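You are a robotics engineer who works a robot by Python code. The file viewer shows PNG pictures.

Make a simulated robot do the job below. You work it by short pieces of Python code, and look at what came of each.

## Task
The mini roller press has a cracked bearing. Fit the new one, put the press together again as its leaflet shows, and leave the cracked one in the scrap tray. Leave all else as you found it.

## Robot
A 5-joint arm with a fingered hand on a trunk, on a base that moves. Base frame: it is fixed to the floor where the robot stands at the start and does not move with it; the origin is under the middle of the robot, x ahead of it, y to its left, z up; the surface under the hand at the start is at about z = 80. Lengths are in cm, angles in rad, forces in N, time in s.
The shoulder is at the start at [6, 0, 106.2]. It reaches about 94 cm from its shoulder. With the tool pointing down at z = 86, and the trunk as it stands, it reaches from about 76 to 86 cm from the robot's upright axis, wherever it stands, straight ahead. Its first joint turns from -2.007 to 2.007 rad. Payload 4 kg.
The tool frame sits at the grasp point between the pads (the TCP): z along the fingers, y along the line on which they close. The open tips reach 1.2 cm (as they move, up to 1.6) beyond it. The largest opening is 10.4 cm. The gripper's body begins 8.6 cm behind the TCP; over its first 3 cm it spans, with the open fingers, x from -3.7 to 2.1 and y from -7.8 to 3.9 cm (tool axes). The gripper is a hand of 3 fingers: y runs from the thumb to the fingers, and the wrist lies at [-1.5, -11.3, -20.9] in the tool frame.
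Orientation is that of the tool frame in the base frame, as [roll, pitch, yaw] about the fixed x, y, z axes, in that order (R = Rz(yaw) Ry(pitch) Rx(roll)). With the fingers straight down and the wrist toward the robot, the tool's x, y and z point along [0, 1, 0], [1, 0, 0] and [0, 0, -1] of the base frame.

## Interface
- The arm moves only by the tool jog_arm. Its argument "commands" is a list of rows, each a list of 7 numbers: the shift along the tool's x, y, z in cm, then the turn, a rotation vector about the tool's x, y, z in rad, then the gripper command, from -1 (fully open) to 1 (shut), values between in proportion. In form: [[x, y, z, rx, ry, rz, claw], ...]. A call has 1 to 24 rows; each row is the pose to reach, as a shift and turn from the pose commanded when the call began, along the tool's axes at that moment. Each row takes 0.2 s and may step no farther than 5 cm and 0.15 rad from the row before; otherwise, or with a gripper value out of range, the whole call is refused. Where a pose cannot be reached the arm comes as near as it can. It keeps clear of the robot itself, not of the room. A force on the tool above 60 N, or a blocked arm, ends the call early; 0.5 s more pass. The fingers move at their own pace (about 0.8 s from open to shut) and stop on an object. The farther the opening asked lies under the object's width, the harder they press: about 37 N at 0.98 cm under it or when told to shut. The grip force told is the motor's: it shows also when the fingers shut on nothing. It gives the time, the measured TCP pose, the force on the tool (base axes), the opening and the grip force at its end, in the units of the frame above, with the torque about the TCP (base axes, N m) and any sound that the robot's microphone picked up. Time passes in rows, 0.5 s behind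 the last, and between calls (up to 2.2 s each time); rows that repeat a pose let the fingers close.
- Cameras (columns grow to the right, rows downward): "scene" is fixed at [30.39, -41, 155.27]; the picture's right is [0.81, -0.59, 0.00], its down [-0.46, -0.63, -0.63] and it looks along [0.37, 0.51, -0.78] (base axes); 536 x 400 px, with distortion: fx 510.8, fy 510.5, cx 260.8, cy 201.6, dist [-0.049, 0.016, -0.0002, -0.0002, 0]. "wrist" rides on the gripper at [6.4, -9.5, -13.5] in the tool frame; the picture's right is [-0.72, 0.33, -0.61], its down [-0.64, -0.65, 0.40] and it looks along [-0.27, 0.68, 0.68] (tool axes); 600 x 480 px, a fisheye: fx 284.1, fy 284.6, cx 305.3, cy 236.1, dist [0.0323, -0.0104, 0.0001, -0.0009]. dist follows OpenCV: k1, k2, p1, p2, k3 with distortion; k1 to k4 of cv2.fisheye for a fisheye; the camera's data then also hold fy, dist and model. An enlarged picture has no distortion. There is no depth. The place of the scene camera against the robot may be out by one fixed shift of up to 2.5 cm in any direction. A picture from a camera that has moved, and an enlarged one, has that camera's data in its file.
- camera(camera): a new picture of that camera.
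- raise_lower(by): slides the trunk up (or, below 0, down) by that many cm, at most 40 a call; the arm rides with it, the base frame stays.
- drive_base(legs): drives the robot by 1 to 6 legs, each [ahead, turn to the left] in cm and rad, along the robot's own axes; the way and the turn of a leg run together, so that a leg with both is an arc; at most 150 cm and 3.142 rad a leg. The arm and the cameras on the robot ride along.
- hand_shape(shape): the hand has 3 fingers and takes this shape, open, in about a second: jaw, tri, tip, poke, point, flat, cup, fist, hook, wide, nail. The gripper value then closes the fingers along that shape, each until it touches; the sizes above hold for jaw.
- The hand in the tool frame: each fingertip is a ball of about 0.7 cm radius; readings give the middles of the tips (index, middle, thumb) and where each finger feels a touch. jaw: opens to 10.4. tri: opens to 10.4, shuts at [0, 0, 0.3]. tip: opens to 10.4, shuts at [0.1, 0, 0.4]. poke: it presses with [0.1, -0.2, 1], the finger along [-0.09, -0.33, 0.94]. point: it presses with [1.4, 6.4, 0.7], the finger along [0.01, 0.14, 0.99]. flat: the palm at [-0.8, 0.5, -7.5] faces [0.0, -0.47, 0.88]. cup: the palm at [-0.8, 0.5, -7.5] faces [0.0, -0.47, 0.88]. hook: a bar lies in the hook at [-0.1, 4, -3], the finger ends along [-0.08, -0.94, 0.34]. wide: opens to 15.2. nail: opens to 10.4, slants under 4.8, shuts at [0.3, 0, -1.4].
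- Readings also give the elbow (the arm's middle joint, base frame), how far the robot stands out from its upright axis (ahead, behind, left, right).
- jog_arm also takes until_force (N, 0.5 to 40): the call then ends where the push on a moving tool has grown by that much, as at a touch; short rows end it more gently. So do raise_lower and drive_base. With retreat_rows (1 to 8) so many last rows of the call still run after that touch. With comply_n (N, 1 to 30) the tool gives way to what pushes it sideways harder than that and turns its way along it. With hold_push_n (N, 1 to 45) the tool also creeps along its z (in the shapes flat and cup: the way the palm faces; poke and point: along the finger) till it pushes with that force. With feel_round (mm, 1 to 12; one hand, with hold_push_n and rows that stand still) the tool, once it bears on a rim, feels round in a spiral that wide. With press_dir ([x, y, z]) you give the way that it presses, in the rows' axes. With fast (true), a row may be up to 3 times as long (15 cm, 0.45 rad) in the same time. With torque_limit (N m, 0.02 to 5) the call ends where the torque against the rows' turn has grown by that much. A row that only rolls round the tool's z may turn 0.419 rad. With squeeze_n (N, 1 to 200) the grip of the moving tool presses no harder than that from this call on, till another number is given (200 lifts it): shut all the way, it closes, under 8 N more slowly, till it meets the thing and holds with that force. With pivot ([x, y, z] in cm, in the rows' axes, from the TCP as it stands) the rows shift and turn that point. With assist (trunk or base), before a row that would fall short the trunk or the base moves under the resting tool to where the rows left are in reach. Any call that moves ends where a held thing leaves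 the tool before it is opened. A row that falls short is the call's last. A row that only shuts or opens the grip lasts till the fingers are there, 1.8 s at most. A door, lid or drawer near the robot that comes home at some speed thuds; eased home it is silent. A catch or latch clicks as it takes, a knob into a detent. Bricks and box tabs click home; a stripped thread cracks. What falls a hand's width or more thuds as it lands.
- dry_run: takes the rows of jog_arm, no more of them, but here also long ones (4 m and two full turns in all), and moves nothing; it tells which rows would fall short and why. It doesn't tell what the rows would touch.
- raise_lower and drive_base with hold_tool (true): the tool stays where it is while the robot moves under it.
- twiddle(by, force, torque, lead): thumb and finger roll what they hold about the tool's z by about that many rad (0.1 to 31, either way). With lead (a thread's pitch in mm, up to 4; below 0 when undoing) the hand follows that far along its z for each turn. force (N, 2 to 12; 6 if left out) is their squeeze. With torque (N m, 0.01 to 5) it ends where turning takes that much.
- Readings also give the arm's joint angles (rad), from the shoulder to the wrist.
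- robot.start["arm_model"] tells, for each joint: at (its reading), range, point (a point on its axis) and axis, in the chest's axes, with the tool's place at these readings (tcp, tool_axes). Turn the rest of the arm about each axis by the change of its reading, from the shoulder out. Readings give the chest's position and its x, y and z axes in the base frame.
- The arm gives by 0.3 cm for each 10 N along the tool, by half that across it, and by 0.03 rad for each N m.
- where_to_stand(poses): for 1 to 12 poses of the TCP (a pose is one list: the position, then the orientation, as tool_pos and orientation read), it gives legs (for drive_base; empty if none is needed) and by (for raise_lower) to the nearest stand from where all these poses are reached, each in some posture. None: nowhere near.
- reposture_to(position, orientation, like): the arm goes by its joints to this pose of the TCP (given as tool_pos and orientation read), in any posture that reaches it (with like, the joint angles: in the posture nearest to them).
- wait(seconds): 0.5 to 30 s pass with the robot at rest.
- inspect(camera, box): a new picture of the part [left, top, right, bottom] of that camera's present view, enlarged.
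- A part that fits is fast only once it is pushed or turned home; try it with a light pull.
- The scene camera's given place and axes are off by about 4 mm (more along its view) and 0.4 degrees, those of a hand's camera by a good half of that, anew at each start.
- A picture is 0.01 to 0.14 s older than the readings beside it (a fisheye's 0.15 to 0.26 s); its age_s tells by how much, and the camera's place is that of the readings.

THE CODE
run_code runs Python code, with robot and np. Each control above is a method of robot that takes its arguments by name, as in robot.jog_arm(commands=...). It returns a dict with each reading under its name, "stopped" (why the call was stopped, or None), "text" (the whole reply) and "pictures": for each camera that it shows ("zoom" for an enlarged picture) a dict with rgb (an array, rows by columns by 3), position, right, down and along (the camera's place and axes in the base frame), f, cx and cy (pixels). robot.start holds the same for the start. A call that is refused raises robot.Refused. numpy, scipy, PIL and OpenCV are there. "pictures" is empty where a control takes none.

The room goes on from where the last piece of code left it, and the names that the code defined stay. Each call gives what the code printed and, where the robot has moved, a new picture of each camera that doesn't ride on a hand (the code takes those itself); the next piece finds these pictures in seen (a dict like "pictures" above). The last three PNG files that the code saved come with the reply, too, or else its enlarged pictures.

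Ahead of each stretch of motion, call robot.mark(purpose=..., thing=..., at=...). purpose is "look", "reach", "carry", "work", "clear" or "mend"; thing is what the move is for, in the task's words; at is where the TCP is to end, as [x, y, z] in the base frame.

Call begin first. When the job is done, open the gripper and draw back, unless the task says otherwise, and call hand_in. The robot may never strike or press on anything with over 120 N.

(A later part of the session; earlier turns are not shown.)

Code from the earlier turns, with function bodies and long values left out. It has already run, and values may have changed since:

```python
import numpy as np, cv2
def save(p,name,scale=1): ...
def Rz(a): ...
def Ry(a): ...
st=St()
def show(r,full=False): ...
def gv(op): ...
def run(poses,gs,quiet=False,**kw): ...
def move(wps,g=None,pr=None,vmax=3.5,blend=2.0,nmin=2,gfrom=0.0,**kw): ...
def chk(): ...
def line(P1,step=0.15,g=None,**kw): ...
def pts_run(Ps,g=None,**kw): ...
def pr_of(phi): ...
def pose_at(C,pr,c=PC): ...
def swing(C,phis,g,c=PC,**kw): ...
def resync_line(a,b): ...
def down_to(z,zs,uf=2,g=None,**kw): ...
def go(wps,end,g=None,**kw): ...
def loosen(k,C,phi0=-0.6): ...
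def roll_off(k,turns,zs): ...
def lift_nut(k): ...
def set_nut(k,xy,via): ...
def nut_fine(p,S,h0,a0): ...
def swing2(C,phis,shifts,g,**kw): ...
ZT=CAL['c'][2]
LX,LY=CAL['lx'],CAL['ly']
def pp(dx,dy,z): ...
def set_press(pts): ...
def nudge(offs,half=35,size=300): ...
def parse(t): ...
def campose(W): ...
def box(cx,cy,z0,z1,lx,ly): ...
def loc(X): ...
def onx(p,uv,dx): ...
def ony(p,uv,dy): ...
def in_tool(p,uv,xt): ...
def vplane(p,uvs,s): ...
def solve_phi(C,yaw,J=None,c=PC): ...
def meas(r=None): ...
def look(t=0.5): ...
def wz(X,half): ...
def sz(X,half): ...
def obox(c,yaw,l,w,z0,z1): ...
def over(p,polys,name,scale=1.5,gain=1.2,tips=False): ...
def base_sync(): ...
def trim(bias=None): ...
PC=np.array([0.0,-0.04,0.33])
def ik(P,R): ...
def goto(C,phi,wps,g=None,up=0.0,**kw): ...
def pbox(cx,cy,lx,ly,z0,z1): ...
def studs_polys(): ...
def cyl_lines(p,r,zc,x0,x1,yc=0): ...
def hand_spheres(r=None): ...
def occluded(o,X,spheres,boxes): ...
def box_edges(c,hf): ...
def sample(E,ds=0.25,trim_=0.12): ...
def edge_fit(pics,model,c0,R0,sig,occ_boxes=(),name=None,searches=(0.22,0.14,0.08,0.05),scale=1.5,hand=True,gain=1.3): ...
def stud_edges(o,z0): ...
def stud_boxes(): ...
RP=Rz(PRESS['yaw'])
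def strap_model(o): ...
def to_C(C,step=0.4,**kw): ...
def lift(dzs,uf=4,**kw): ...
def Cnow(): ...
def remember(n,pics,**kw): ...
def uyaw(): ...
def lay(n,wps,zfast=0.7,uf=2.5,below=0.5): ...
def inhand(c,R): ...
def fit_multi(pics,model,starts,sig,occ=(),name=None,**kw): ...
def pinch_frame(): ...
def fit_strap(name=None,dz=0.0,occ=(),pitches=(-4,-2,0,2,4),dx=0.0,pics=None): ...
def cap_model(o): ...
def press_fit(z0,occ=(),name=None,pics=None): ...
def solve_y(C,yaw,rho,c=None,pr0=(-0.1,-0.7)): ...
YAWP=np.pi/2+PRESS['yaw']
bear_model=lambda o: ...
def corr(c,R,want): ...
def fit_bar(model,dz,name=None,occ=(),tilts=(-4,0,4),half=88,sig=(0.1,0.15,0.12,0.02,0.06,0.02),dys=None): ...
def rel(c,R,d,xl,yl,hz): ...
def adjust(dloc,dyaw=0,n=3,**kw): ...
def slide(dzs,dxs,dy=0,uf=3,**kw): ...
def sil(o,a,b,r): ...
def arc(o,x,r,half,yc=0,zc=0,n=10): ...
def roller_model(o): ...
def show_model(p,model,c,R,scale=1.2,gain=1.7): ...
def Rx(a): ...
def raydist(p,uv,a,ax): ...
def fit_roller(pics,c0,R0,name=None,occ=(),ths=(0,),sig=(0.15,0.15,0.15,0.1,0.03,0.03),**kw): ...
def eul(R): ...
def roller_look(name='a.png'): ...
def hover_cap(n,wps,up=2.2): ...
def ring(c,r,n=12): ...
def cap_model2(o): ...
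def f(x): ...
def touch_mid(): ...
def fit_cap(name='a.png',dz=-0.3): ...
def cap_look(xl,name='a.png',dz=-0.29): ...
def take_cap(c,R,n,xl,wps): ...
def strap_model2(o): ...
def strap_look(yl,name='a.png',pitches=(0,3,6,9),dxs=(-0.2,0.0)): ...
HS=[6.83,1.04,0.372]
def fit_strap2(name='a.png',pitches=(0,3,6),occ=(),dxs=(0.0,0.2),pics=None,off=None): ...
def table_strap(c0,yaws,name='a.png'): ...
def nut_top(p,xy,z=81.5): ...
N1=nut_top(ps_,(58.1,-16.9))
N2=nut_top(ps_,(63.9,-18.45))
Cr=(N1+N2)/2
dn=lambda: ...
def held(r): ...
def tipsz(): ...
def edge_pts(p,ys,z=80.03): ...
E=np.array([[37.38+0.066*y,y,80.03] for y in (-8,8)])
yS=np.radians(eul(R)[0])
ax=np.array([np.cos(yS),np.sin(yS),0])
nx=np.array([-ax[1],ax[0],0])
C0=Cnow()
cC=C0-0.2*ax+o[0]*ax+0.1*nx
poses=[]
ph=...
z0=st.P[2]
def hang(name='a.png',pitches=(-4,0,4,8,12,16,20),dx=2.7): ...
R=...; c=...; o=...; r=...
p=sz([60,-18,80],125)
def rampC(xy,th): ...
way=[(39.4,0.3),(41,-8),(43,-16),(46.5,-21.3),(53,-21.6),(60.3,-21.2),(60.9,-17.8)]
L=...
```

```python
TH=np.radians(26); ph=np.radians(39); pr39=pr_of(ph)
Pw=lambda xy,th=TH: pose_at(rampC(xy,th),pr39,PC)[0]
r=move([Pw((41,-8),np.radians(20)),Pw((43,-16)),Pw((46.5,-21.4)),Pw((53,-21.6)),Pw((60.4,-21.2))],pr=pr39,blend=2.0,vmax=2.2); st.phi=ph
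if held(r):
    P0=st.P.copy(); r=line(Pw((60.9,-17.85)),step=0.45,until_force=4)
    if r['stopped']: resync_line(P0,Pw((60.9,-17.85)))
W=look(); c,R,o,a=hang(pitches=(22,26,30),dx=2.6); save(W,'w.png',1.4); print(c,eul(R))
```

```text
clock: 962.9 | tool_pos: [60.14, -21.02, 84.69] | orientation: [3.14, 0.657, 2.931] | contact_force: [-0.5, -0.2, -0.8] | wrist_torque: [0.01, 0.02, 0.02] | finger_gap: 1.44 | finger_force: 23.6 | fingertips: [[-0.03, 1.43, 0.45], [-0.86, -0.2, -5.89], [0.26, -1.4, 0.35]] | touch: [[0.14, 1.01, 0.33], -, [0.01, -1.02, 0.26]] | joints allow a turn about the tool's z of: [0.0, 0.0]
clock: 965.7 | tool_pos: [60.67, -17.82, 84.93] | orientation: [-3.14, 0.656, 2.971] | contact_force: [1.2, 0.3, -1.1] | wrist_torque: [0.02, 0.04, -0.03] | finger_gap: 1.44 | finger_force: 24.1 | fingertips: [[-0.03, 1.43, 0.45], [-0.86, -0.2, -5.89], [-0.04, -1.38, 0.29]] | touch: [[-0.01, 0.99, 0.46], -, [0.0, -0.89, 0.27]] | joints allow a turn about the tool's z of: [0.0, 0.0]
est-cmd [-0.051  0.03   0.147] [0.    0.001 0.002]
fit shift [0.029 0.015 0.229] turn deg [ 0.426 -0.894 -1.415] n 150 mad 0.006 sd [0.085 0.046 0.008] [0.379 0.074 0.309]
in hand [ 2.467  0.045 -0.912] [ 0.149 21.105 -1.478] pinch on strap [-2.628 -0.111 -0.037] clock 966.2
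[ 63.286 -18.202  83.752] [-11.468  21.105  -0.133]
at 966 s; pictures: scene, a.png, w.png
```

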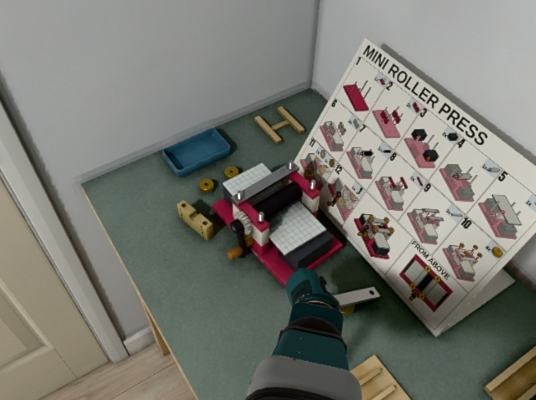

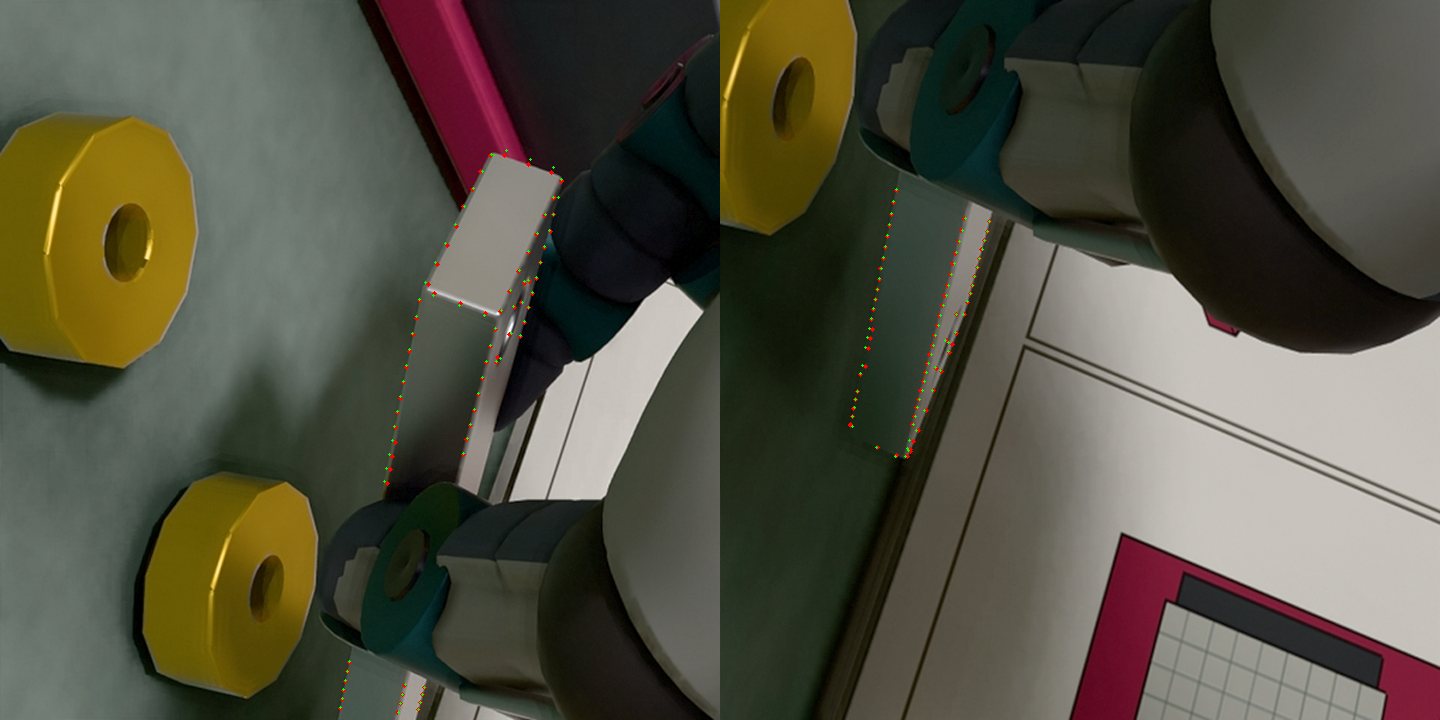

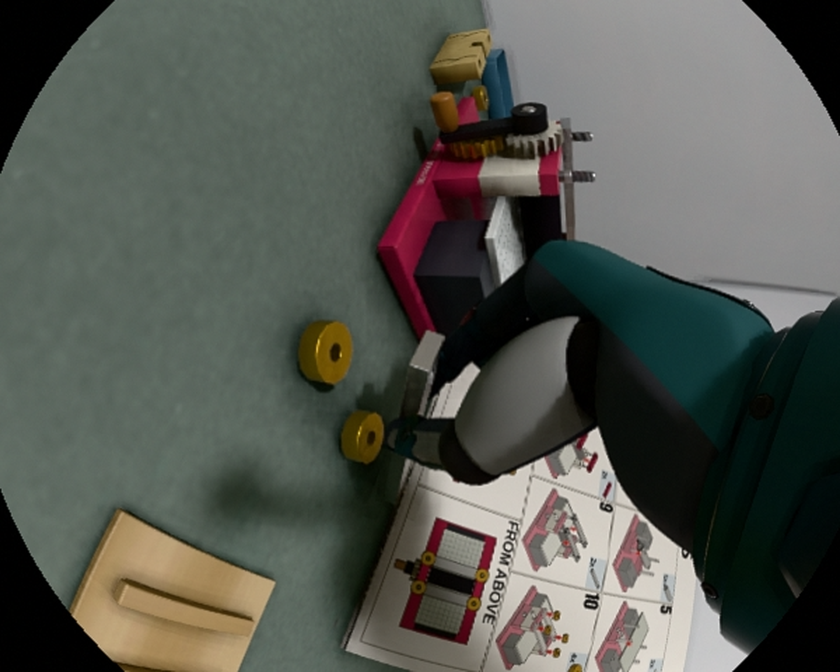

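```python
Cf=np.array([59.75,-17.72,81.85]); phf=solve_phi(Cf,np.radians(83.9),c=PC)[0]; print(np.degrees(phf))
r=goto(Cf+[0,0,2.0],phf,[],vmax=0.35,nmin=5,quiet=True)
Pf=pose_at(Cf,st.pr,PC)[0]
r=down_to(Pf[2]-0.25,Pf[2]+0.5,uf=4.5); print(Cnow())
W=look(); c,R,o,a=hang(pitches=(-2,0,3,6),dx=2.6); print(c,eul(R)); show(st.last)
```

```text
41.93763241478432
clock: 969.9 | tool_pos: [59.56, -17.53, 81.97] | orientation: [3.141, 0.744, 3.034] | contact_force: [0.2, 0.4, 1.1] | wrist_torque: [0.01, 0.02, -0.01] | finger_gap: 1.44 | finger_force: 23.9 | fingertips: [[-0.03, 1.43, 0.45], [-0.86, -0.2, -5.89], [-0.11, -1.45, 0.14]] | touch: [[0.07, 1.02, 0.4], -, [-0.12, -0.93, 0.3]] | joints allow a turn about the tool's z of: [0.0, 0.0]
[ 59.75 -17.72  81.6 ]
est-cmd [0.046 0.068 0.178] [-0.001  0.001 -0.002]
fit shift [0.032 0.068 0.092] turn deg [-3.579  2.441  1.178] n 144 mad 0.014 sd [0.072 0.045 0.029] [0.511 0.128 0.24 ]
in hand [2.627 0.098 0.183] [-3.599  0.442  1.116] pinch on strap [-2.627 -0.035 -0.208] clock 970.4
[ 62.418 -17.838  81.961] [-5.103  0.477 -3.595]
clock: 970.4 | tool_pos: [59.55, -17.54, 81.96] | orientation: [-3.14, 0.743, 3.035] | contact_force: [0.2, -0.7, 1.6] | mean force: [0.25, 0.02, 1.41] | wrist_torque: [0.03, -0.02, -0.01] | finger_gap: 1.44 | finger_force: 24.1 | fingertips: [[-0.03, 1.43, 0.45], [-0.86, -0.2, -5.89], [-0.11, -1.45, 0.14]] | touch: [[0.07, 1.07, 0.39], -, [-0.07, -0.93, 0.27]]
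at 970 s; pictures: scene, a.png
```

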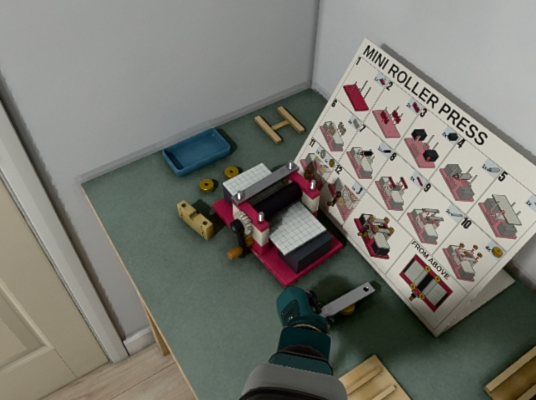

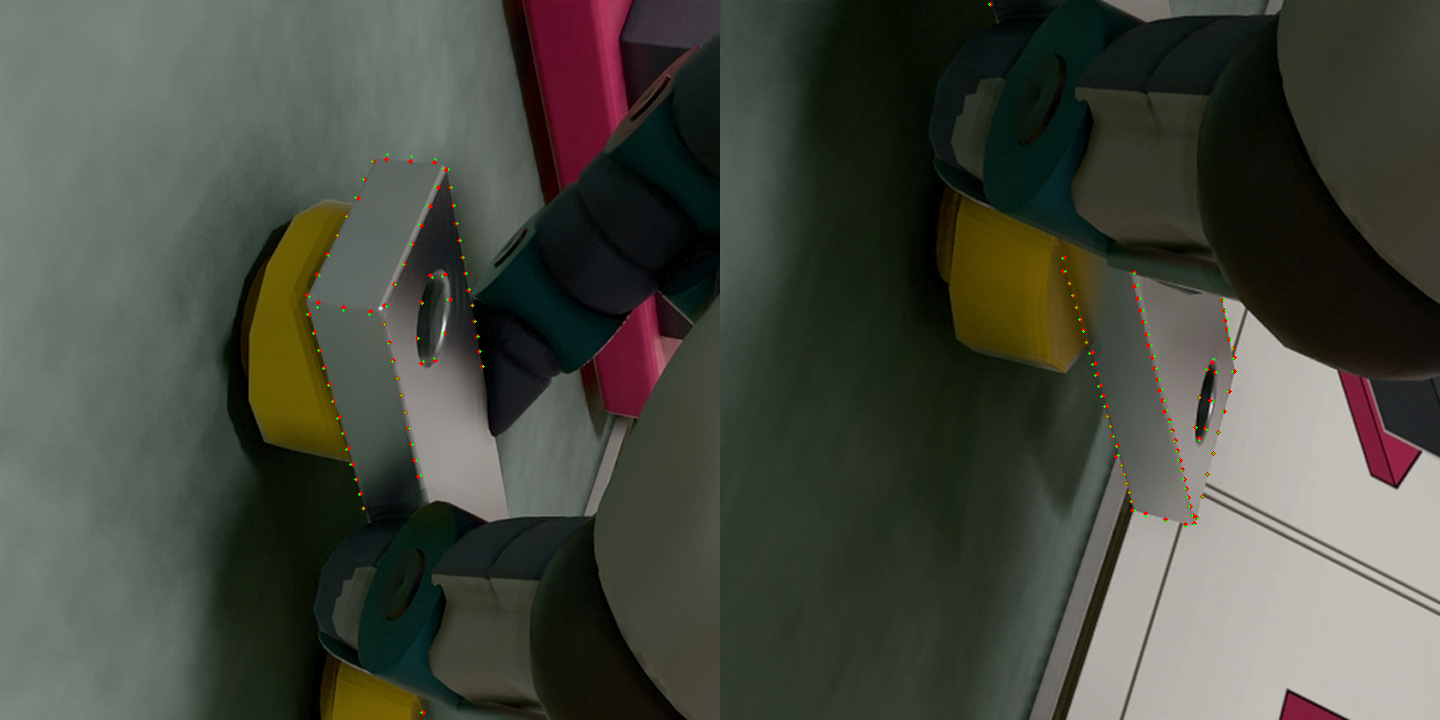

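```python
yS=np.radians(eul(R)[0]); ax=np.array([np.cos(yS),np.sin(yS),0]); nx=np.array([-ax[1],ax[0],0])
C0=Cnow(); r=to_C(C0-0.45*nx+[0,0,0.3],step=0.2,quiet=True)
r=pts_run([st.P]*2,g=gv(2.9),quiet=True)
C=C0-0.42*nx+2.55*ax; C[2]=81.95; ph=solve_phi(C,yS+np.pi/2,c=PC)[0]; print(np.degrees(ph))
robot.mark(purpose='reach',thing='steel strap',at=list(C))
C1=Cnow(); ph0=st.phi; poses=[pose_at(C1+(C-C1)*t+[0,0,hh],pr_of(ph0+(ph-ph0)*t),PC) for t,hh in ((0.15,0.12),(0.35,0.15),(0.55,0.15),(0.75,0.12),(0.9,0.06),(1,0))]
r=run(poses,[st.g]*6,until_force=3); st.phi=ph; st.pr=pr_of(ph)
W=look(); c,R=fit_strap2('a.png',pitches=(0,),off=[0,0.03,-0.05],dxs=(-0.1,0.1,0.3)); print(c,eul(R))
```

```text
44.58899067268719
clock: 974.2 | tool_pos: [61.93, -18.31, 82.19] | orientation: [-3.141, 0.837, 3.053] | contact_force: [0.4, -0.2, 0.4] | wrist_torque: [0.0, -0.01, -0.01] | finger_gap: 2.85 | finger_force: 0.0 | fingertips: [[-0.05, 2.17, 0.35], [-0.73, -0.44, -4.82], [-0.06, -2.3, 0.27]] | joints allow a turn about the tool's z of: [0.0, 0.0]
est-cmd [-0.042  0.041  0.097] [0.002 0.    0.   ]
fit shift [-0.114  0.052 -0.026] turn deg [1.678 0.045 1.371] n 171 mad 0.008 sd [0.064 0.047 0.02 ] [0.409 0.149 0.306]
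in hand [ 0.186  0.08  -0.078] [-0.614  0.072  1.37 ] clock 974.7
[ 62.403 -18.261  81.969] [-3.732  0.08  -0.613]
at 975 s; pictures: scene, a.png
```

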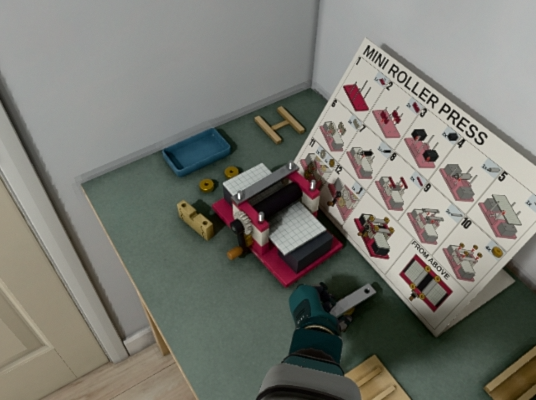

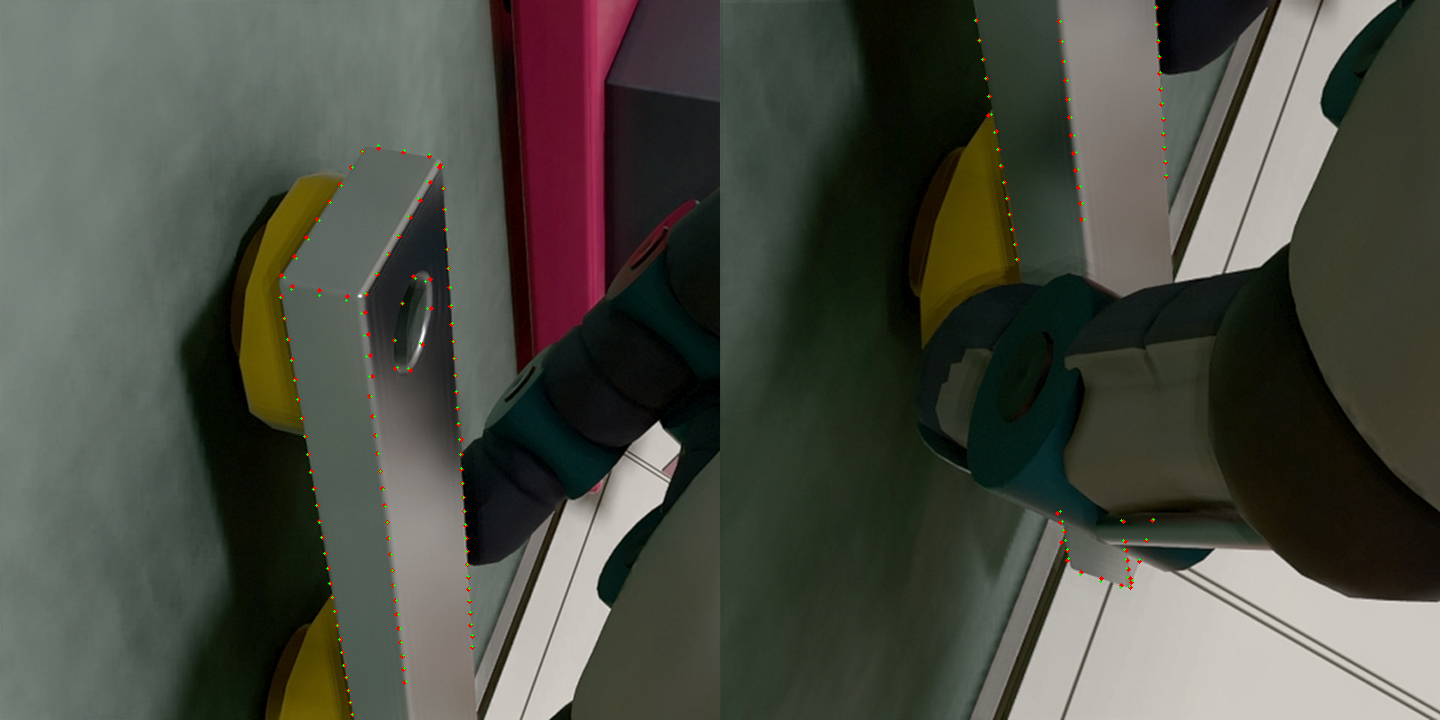

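```python
r=to_C(corr(c,R,[0.06,0.04,-0.06]),step=0.1,quiet=True)
r=pts_run([st.P]*4,g=1.0,squeeze_n=20); tipsz()
W=look(0); c,R=fit_strap2(None,pitches=(0,),off=[0,0.03,-0.05],dxs=(-0.1,0.1)); o,a=inhand(c,R)
Ct=pp(-0.15-o[0],-LY/2+0.05-o[1],90.3); pht=solve_phi(Ct,YAWP-np.radians(a[2]),c=PC)[0]; print(np.degrees([st.phi,pht]))
robot.mark(purpose='carry',thing='steel strap',at=list(Ct))
C0=Cnow(); r=swing(C0,list(st.phi+(pht-st.phi)*np.array([0.4,0.8,1,1])),1.0,c=PC)
P=st.P.copy(); r=pts_run([P+[0,0,dz] for dz in (0.3,0.8,0.8,0.8)])
W=look(0); c,R=fit_strap2('a.png',pitches=(-3,0,3),off=[0,0.03,-0.1],dxs=(-0.1,0.1)); o,a=inhand(c,R)
print(held(r))
```

```text
clock: 977.5 | tool_pos: [62.17, -18.3, 82.17] | orientation: [3.141, 0.839, 3.052] | contact_force: [-0.3, -1.4, -0.7] | mean force: [-0.07, -0.31, 0.04] | wrist_torque: [0.01, 0.04, -0.01] | finger_gap: 1.38 | finger_force: 20.2 | fingertips: [[0.02, 1.41, 0.37], [-0.83, -0.33, -5.88], [0.39, -1.49, 0.23]] | touch: [[0.1, 0.94, 0.39], -, [0.28, -1.03, 0.27]] | joints allow a turn about the tool's z of: [0.0, 0.0]
tips [[62.5, -16.89, 81.92], [61.89, -19.74, 81.74]]
touch [[62.42, -17.35, 81.85], [62.04, -19.29, 81.79]]
est-cmd [0.036 0.028 0.048] [ 0.001 -0.    -0.   ]
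fit shift [-0.008  0.009  0.017] turn deg [-5.707 -0.126 -0.165] n 58 mad 0.022 sd [0.082 0.055 0.025] [0.79  0.241 0.684]
in hand [ 0.092  0.039 -0.034] [-7.999 -0.13  -0.162] clock 977.5
[44.589 43.468]
clock: 978.7 | tool_pos: [62.28, -18.34, 82.21] | orientation: [3.14, 0.798, 3.03] | contact_force: [1.0, 0.2, -0.1] | wrist_torque: [0.0, 0.01, 0.0] | finger_gap: 1.48 | finger_force: 19.6 | fingertips: [[-0.01, 1.48, 0.42], [-0.82, -0.16, -5.76], [0.27, -1.41, 0.31]] | touch: [[0.09, 1.09, 0.37], -, [0.18, -0.88, 0.29]] | joints allow a turn about the tool's z of: [0.0, 0.0]
clock: 979.6 | tool_pos: [62.17, -18.34, 82.99] | orientation: [-3.141, 0.798, 3.032] | contact_force: [1.5, 0.8, -1.4] | mean force: [-0.37, -0.05, -1.69] | wrist_torque: [0.01, 0.01, 0.01] | finger_gap: 1.45 | finger_force: 19.8 | fingertips: [[-0.01, 1.48, 0.42], [-0.82, -0.16, -5.76], [0.2, -1.45, 0.33]] | touch: [[0.15, 1.05, 0.4], -, [0.07, -0.94, 0.35]] | joints allow a turn about the tool's z of: [0.0, 0.0]
est-cmd [-0.019 -0.004  0.102] [-0.    -0.001  0.   ]
fit shift [-0.294  0.053  0.143] turn deg [ 3.966 -0.83  -3.65 ] n 164 mad 0.009 sd [0.054 0.046 0.025] [0.503 0.178 0.3  ]
in hand [-0.201  0.089  0.025] [ 1.77  -3.901 -3.588] clock 979.6
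True
at 980 s; pictures: scene, a.png
```

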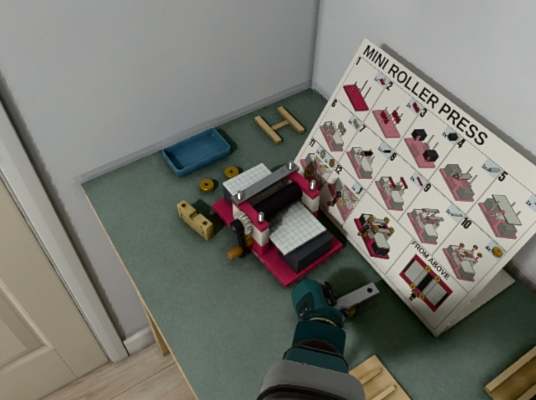

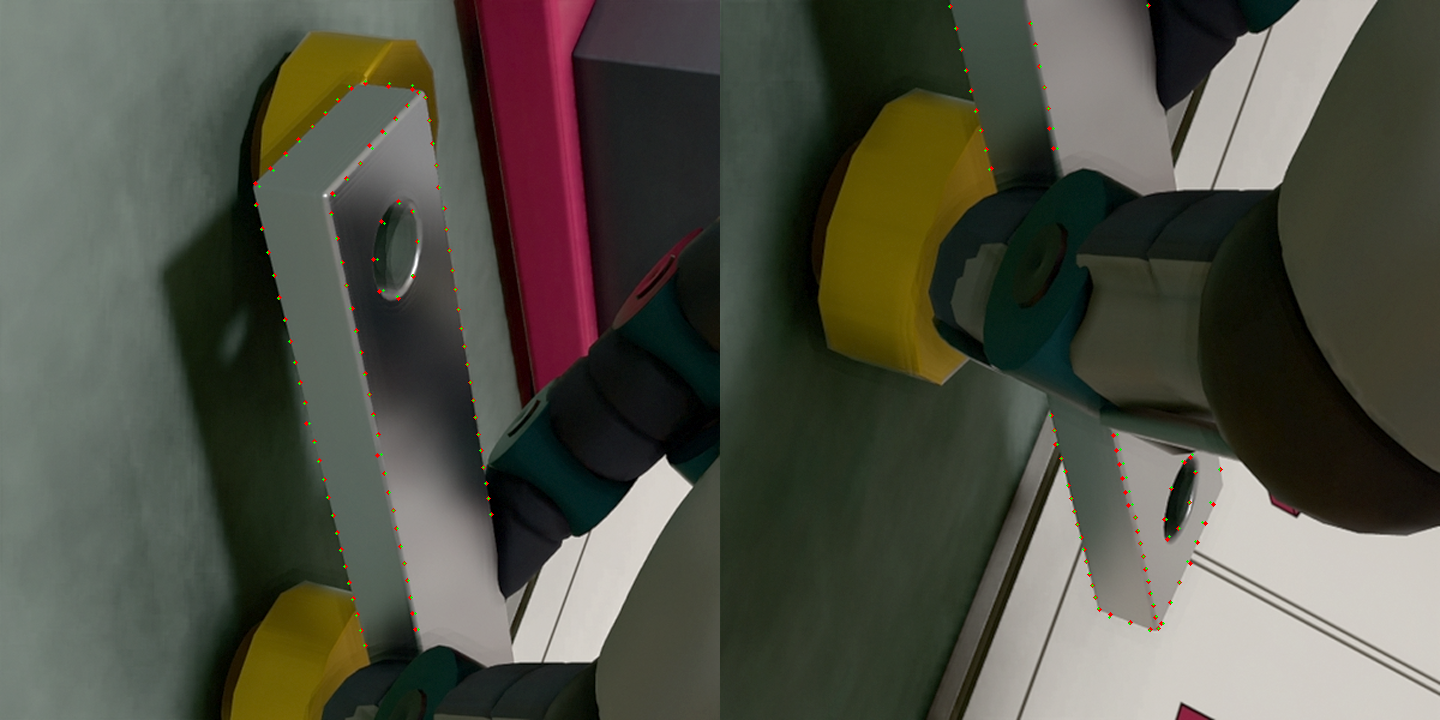

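```python
def fit_strap2(name='a.png',pitches=(0,3,6),occ=(),dxs=(0.0,0.2),pics=None,off=None,yaws=(-3.5,-1)):
    Cc,F=pinch_frame(); mid=np.array([0,0.05,-0.02]) if off is None else np.array(off)
    pics=pics or [wz(Cc+F@[-4.7,0,0],70),wz(Cc+F@[3,0,0],52)]
    c,R=fit_multi(pics,strap_model2,[(Cc+F@(mid+[dx,0,0]),F@Rz(np.radians(y))@Ry(np.radians(a))) for a in pitches for dx in dxs for y in yaws],[0.2,0.06,0.15,0.05,0.03,0.025],occ,name=name,scale=1.2,searches=(0.3,0.2,0.12,0.07,0.05))
    print('in hand',*inhand(c,R),'clock',st.last['clock']); return c,R
Ct=pp(-0.15+0.15,-LY/2+0.05-0.08,90.25); P=st.P.copy()
r=goto(Ct+[0,0,3.5],np.radians(44.5),[P+[0,0,12.5],[64,-3,96.5]],blend=3,vmax=3)
o,a=strap_look(-LY/2,pitches=(-9,-6,-3,0),dxs=(-0.2,0.0)); show(st.last)
```

```text
clock: 982.9 | tool_pos: [64.19, -1.28, 94.09] | orientation: [-3.137, 0.834, -3.08] | contact_force: [-0.8, -1.1, -1.9] | wrist_torque: [0.02, -0.01, 0.0] | finger_gap: 1.48 | finger_force: 20.1 | fingertips: [[0.09, 1.4, 0.37], [-0.82, -0.16, -5.76], [0.08, -1.43, 0.23]] | touch: [[0.14, 1.09, 0.46], -, [0.01, -0.87, 0.29]] | joints allow a turn about the tool's z of: [0.0, 0.0]
est-cmd [-0.107  0.098  0.148] [-0.003  0.001  0.002]
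fit shift [-0.036  0.069  0.096] turn deg [-1.888  1.899  1.126] n 152 mad 0.009 sd [0.054 0.046 0.031] [0.536 0.172 0.287]
in hand [-0.05   0.12   0.069] [-2.033 -7.082 -0.024] clock 983.4
fit shift [-0.092  0.093  0.074] turn deg [ 0.001  0.004 -0.003] n 57 mad 0.011 sd [0.03  0.029 0.023] [0.111 0.101 0.094]
press offset in command frame [ 0.012 -0.009 -0.074]
holes near/far [ 0.026 -0.048  0.601] [-0.063  0.219  1.991]
underside vs stud tips [-0.018  0.086  1.296] turn [-1.955 -7.105  1.238]
clock: 983.4 | tool_pos: [64.18, -1.27, 94.07] | orientation: [-3.139, 0.834, -3.082] | contact_force: [-0.4, -0.2, -1.5] | mean force: [0.04, -0.37, -1.43] | wrist_torque: [-0.02, 0.0, 0.0] | finger_gap: 1.48 | finger_force: 19.9 | fingertips: [[0.09, 1.4, 0.37], [-0.82, -0.16, -5.76], [-0.07, -1.36, 0.28]] | touch: [[0.1, 1.09, 0.41], -, [-0.16, -0.88, 0.33]]
at 983 s; pictures: scene, a.png
```

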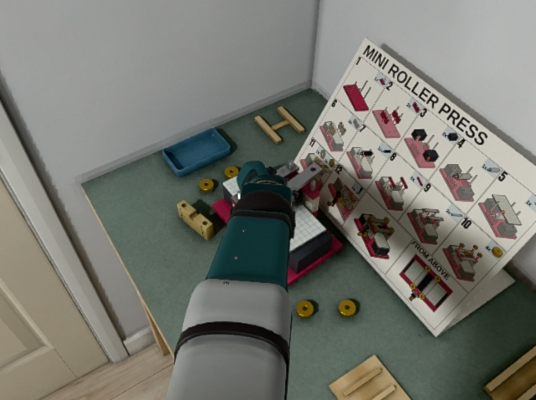

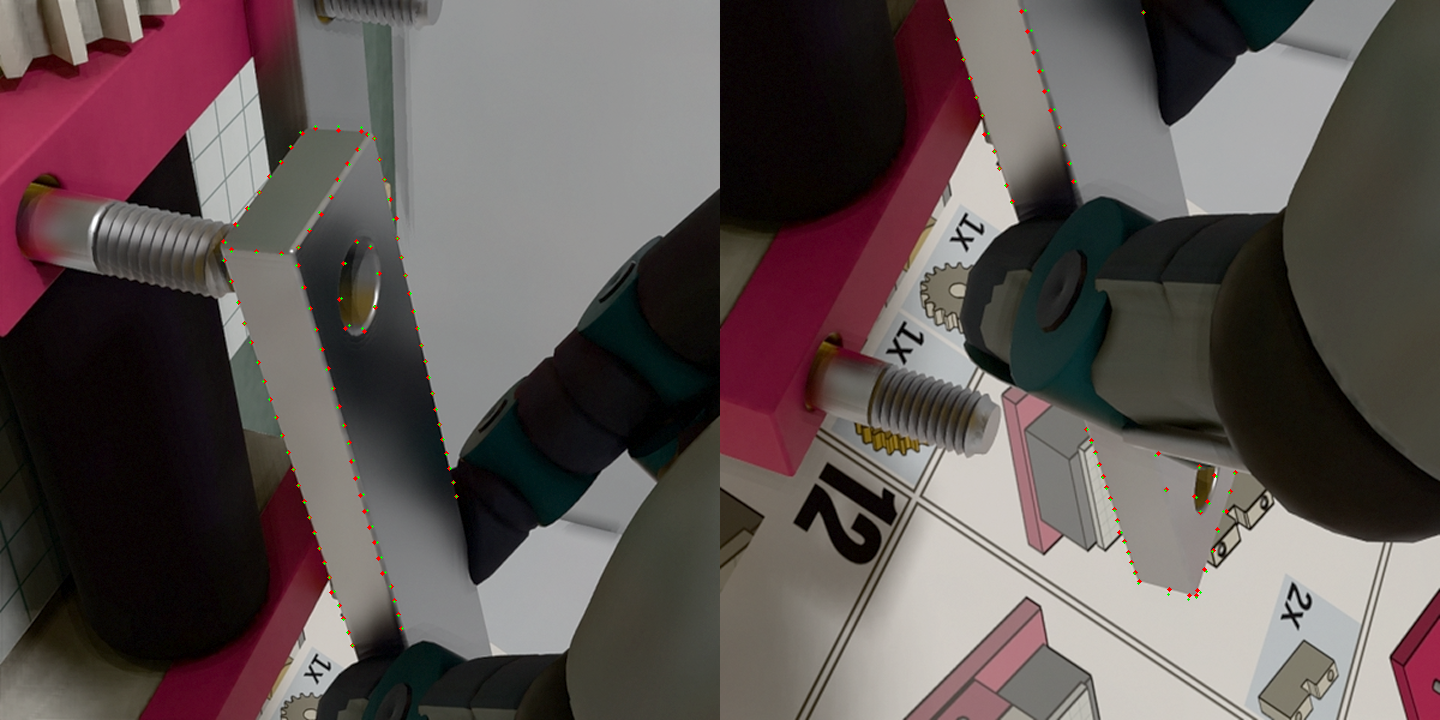

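```python
r=adjust([-0.06,-0.04,-0.65],-a[2],n=3,quiet=True)
o,a=strap_look(-LY/2,pitches=(-7,-4,-1),dxs=(-0.15,0.05)); show(st.last)
```

```text
est-cmd [-0.064  0.107  0.134] [-0.    -0.002  0.003]
fit shift [ 0.066 -0.008  0.111] turn deg [-1.478  0.965  0.414] n 146 mad 0.009 sd [0.052 0.045 0.032] [0.534 0.201 0.294]
in hand [0.102 0.042 0.098] [-1.553 -6.022 -0.676] clock 984.7
fit shift [-0.104  0.139  0.079] turn deg [0.005 0.013 0.004] n 49 mad 0.013 sd [0.032 0.034 0.023] [0.111 0.101 0.097]
press offset in command frame [-0.044  0.029 -0.056]
holes near/far [ 0.157 -0.016  0.063] [ 0.094 -0.118  1.248]
underside vs stud tips [ 0.125 -0.067  0.656] turn [-1.549 -6.023 -0.6  ]
clock: 984.7 | tool_pos: [64.15, -1.31, 93.37] | orientation: [-3.141, 0.793, -3.105] | contact_force: [-0.8, 0.1, -0.7] | mean force: [0.11, -0.15, -1.14] | wrist_torque: [-0.01, 0.03, 0.04] | finger_gap: 1.43 | finger_force: 20.2 | fingertips: [[0.09, 1.4, 0.37], [-0.82, -0.16, -5.76], [-0.06, -1.36, 0.33]] | touch: [[0.15, 0.96, 0.4], -, [-0.02, -0.98, 0.32]]
at 985 s; pictures: scene, a.png
```

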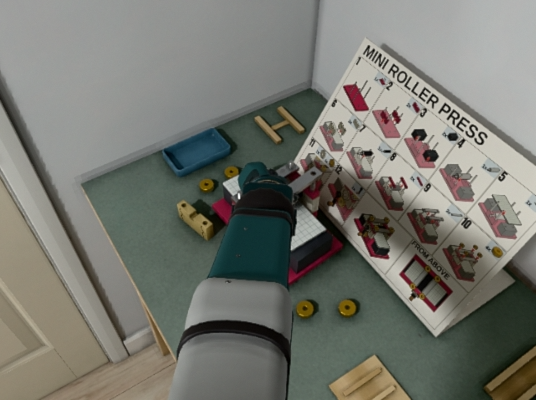

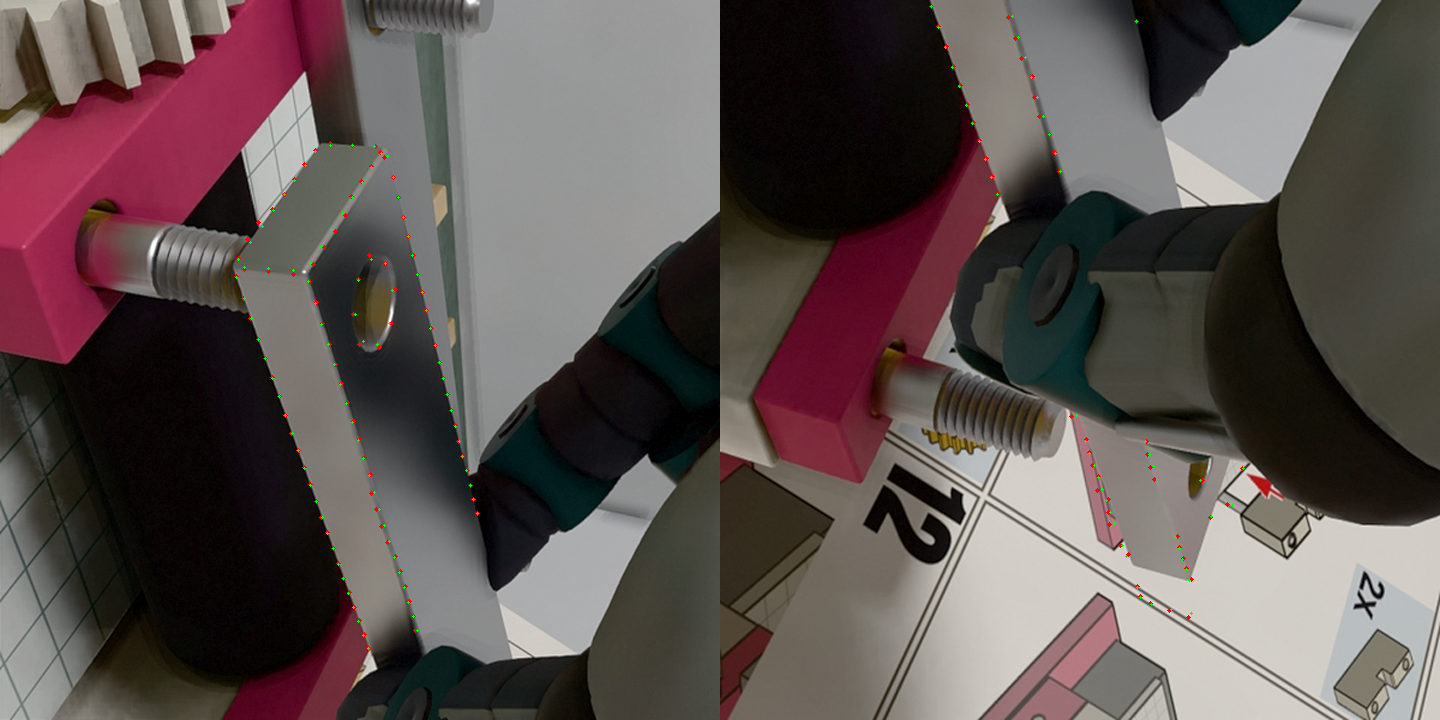

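```python
def strap_look(yl,name='a.png',pitches=(0,3,6,9),dxs=(-0.2,0.0),yaws=(-1,1,2.5),t=0.5):
    W=look(t)
    c,R=fit_strap2(name,pitches,stud_boxes(),dxs,yaws=yaws)
    d,pics=press_fit(90.8,occ=[(c,R,np.array(HS)),(pp(-8.1,0,88.2),RP,np.array([1.3,2.1,2.1]))]) if False else press_fit(90.1,occ=[(c,R,np.array(HS)),(pp(-8.1,0,88.2),RP,np.array([1.3,2.1,2.1])),(pp(0,LY/2,90.3),RP,np.array(HS))],name='b.png'); st.d=d
    st.holes=[RP.T@(c+R@[s_*LX/2,0,-HS[2]]-(pp(s_*LX/2,yl,ZT)+d)) for s_ in (-1,1)]; print('holes near/far',*st.holes)
    return rel(c,R,d,0,yl,HS[2])
o,a=strap_look(-LY/2,pitches=(-7,-5),dxs=(-0.1,0.1),yaws=(1,2,3),t=0)
```

```text
est-cmd [-0.064  0.107  0.134] [-0.    -0.002  0.003]
fit shift [-0.112  0.065  0.077] turn deg [-1.921  2.363 -0.489] n 160 mad 0.007 sd [0.058 0.044 0.032] [0.532 0.175 0.263]
in hand [-0.022  0.111  0.042] [-1.807 -4.669  1.393] clock 984.7
fit shift [-0.113  0.133  0.082] turn deg [0.006 0.014 0.01 ] n 45 mad 0.010 sd [0.035 0.035 0.024] [0.111 0.101 0.098]
press offset in command frame [-0.052  0.024 -0.052]
holes near/far [ 0.021 -0.145  0.139] [-0.02   0.158  1.052]
underside vs stud tips [0.001 0.007 0.595] turn [-1.804 -4.67   1.469]
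at 985 s; pictures: a.png, b.png
```

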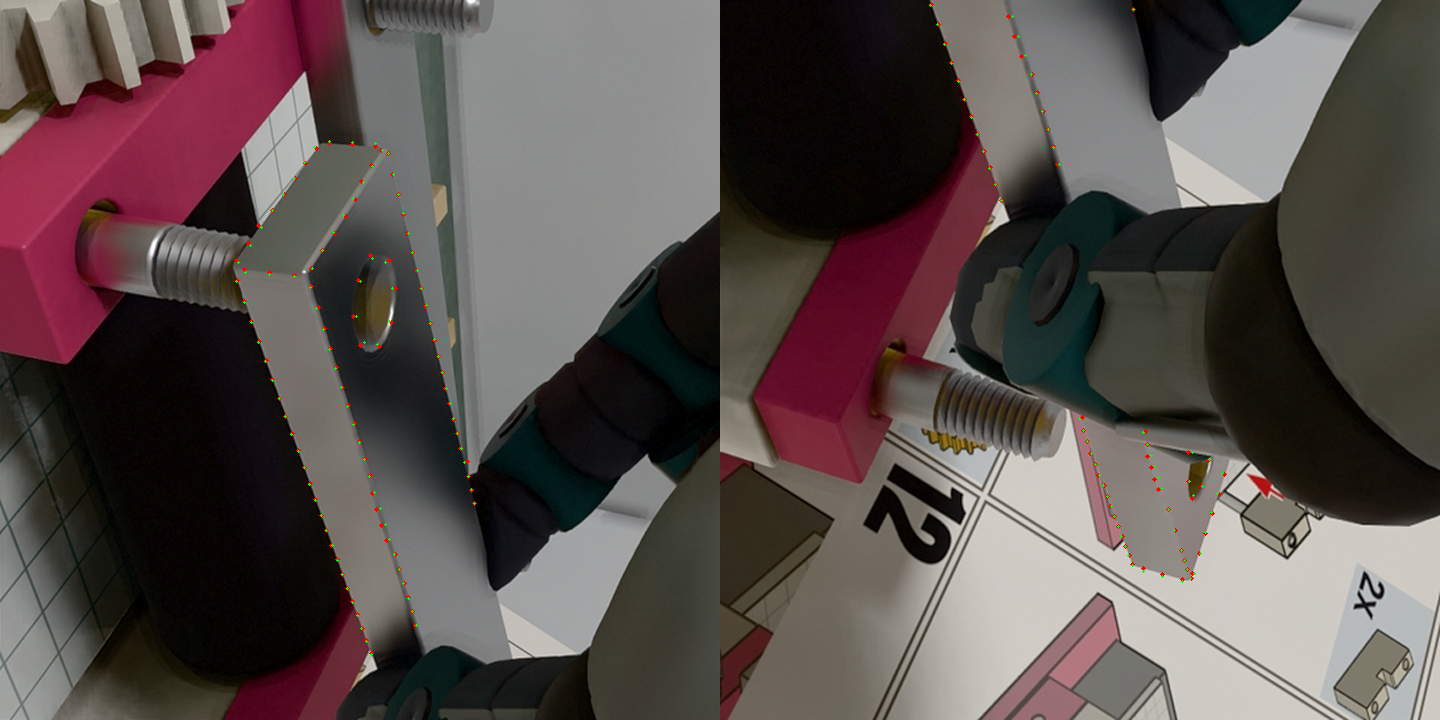

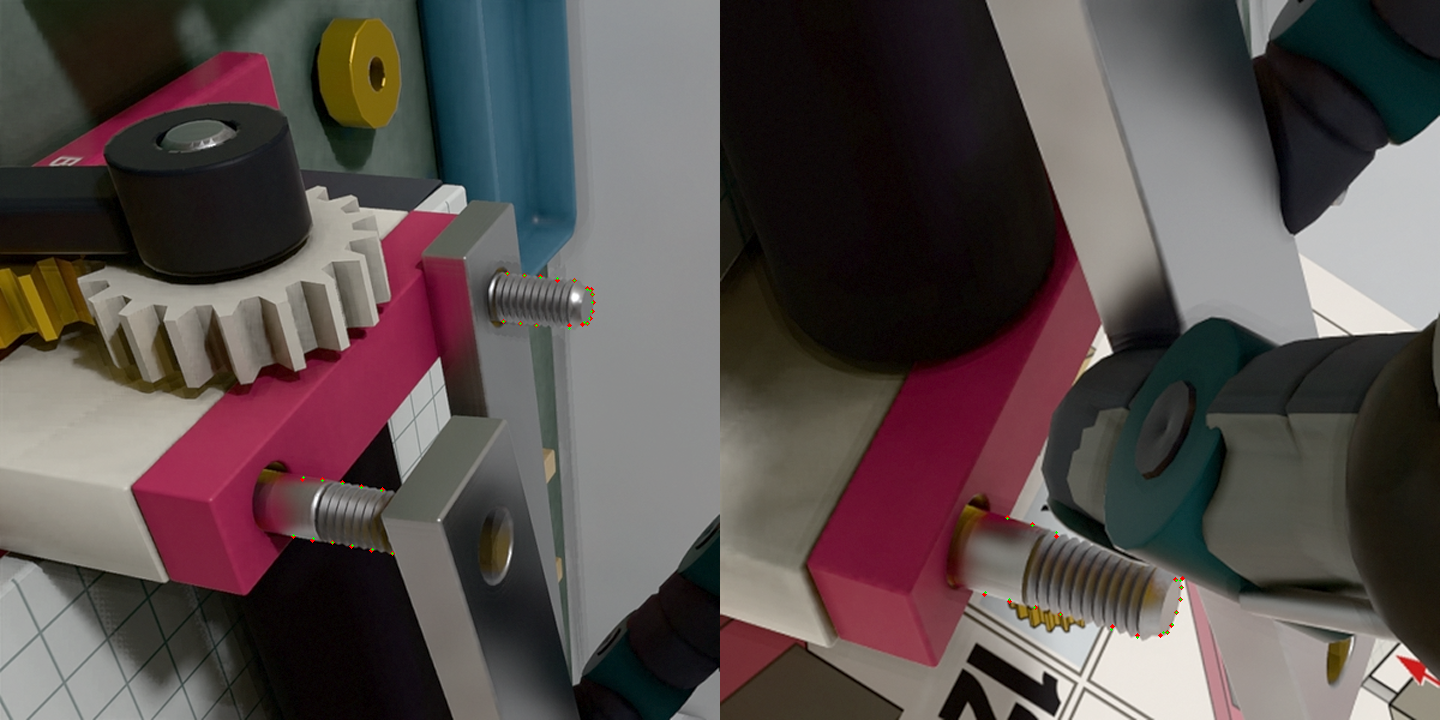

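```python
r=adjust([-0.01,0.03,-0.28],-a[2],n=3,quiet=True)
o,a=strap_look(-LY/2,pitches=(-4,-2,0),dxs=(-0.1,0.1),yaws=(0,1.5,3)); show(st.last)
```

```text
est-cmd [0.026 0.088 0.146] [ 0.001 -0.005  0.002]
fit shift [ 0.025 -0.006  0.023] turn deg [-4.024  2.214 -1.659] n 143 mad 0.006 sd [0.06  0.044 0.033] [0.527 0.195 0.323]
in hand [-0.077  0.045  0.004] [-3.915 -1.888  1.2  ] clock 986.1
fit shift [-0.087  0.124 -0.13 ] turn deg [-0.001  0.008  0.021] n 45 mad 0.015 sd [0.036 0.035 0.031] [0.113 0.106 0.095]
press offset in command frame [-0.117  0.037 -0.277]
holes near/far [-0.013 -0.037  0.32 ] [-0.019 -0.073  0.683]
underside vs stud tips [-0.016 -0.055  0.502] turn [-3.939 -1.838 -0.25 ]
clock: 986.1 | tool_pos: [64.22, -1.26, 93.12] | orientation: [3.141, 0.749, -3.13] | contact_force: [-0.1, -0.4, -1.9] | mean force: [-0.26, -0.14, -1.79] | wrist_torque: [0.01, 0.01, -0.01] | finger_gap: 1.45 | finger_force: 20.3 | fingertips: [[0.29, 1.42, 0.4], [-0.82, -0.16, -5.76], [0.16, -1.34, 0.3]] | touch: [[0.3, 1.11, 0.4], -, [0.11, -0.96, 0.34]]
at 986 s; pictures: scene, a.png, b.png
```

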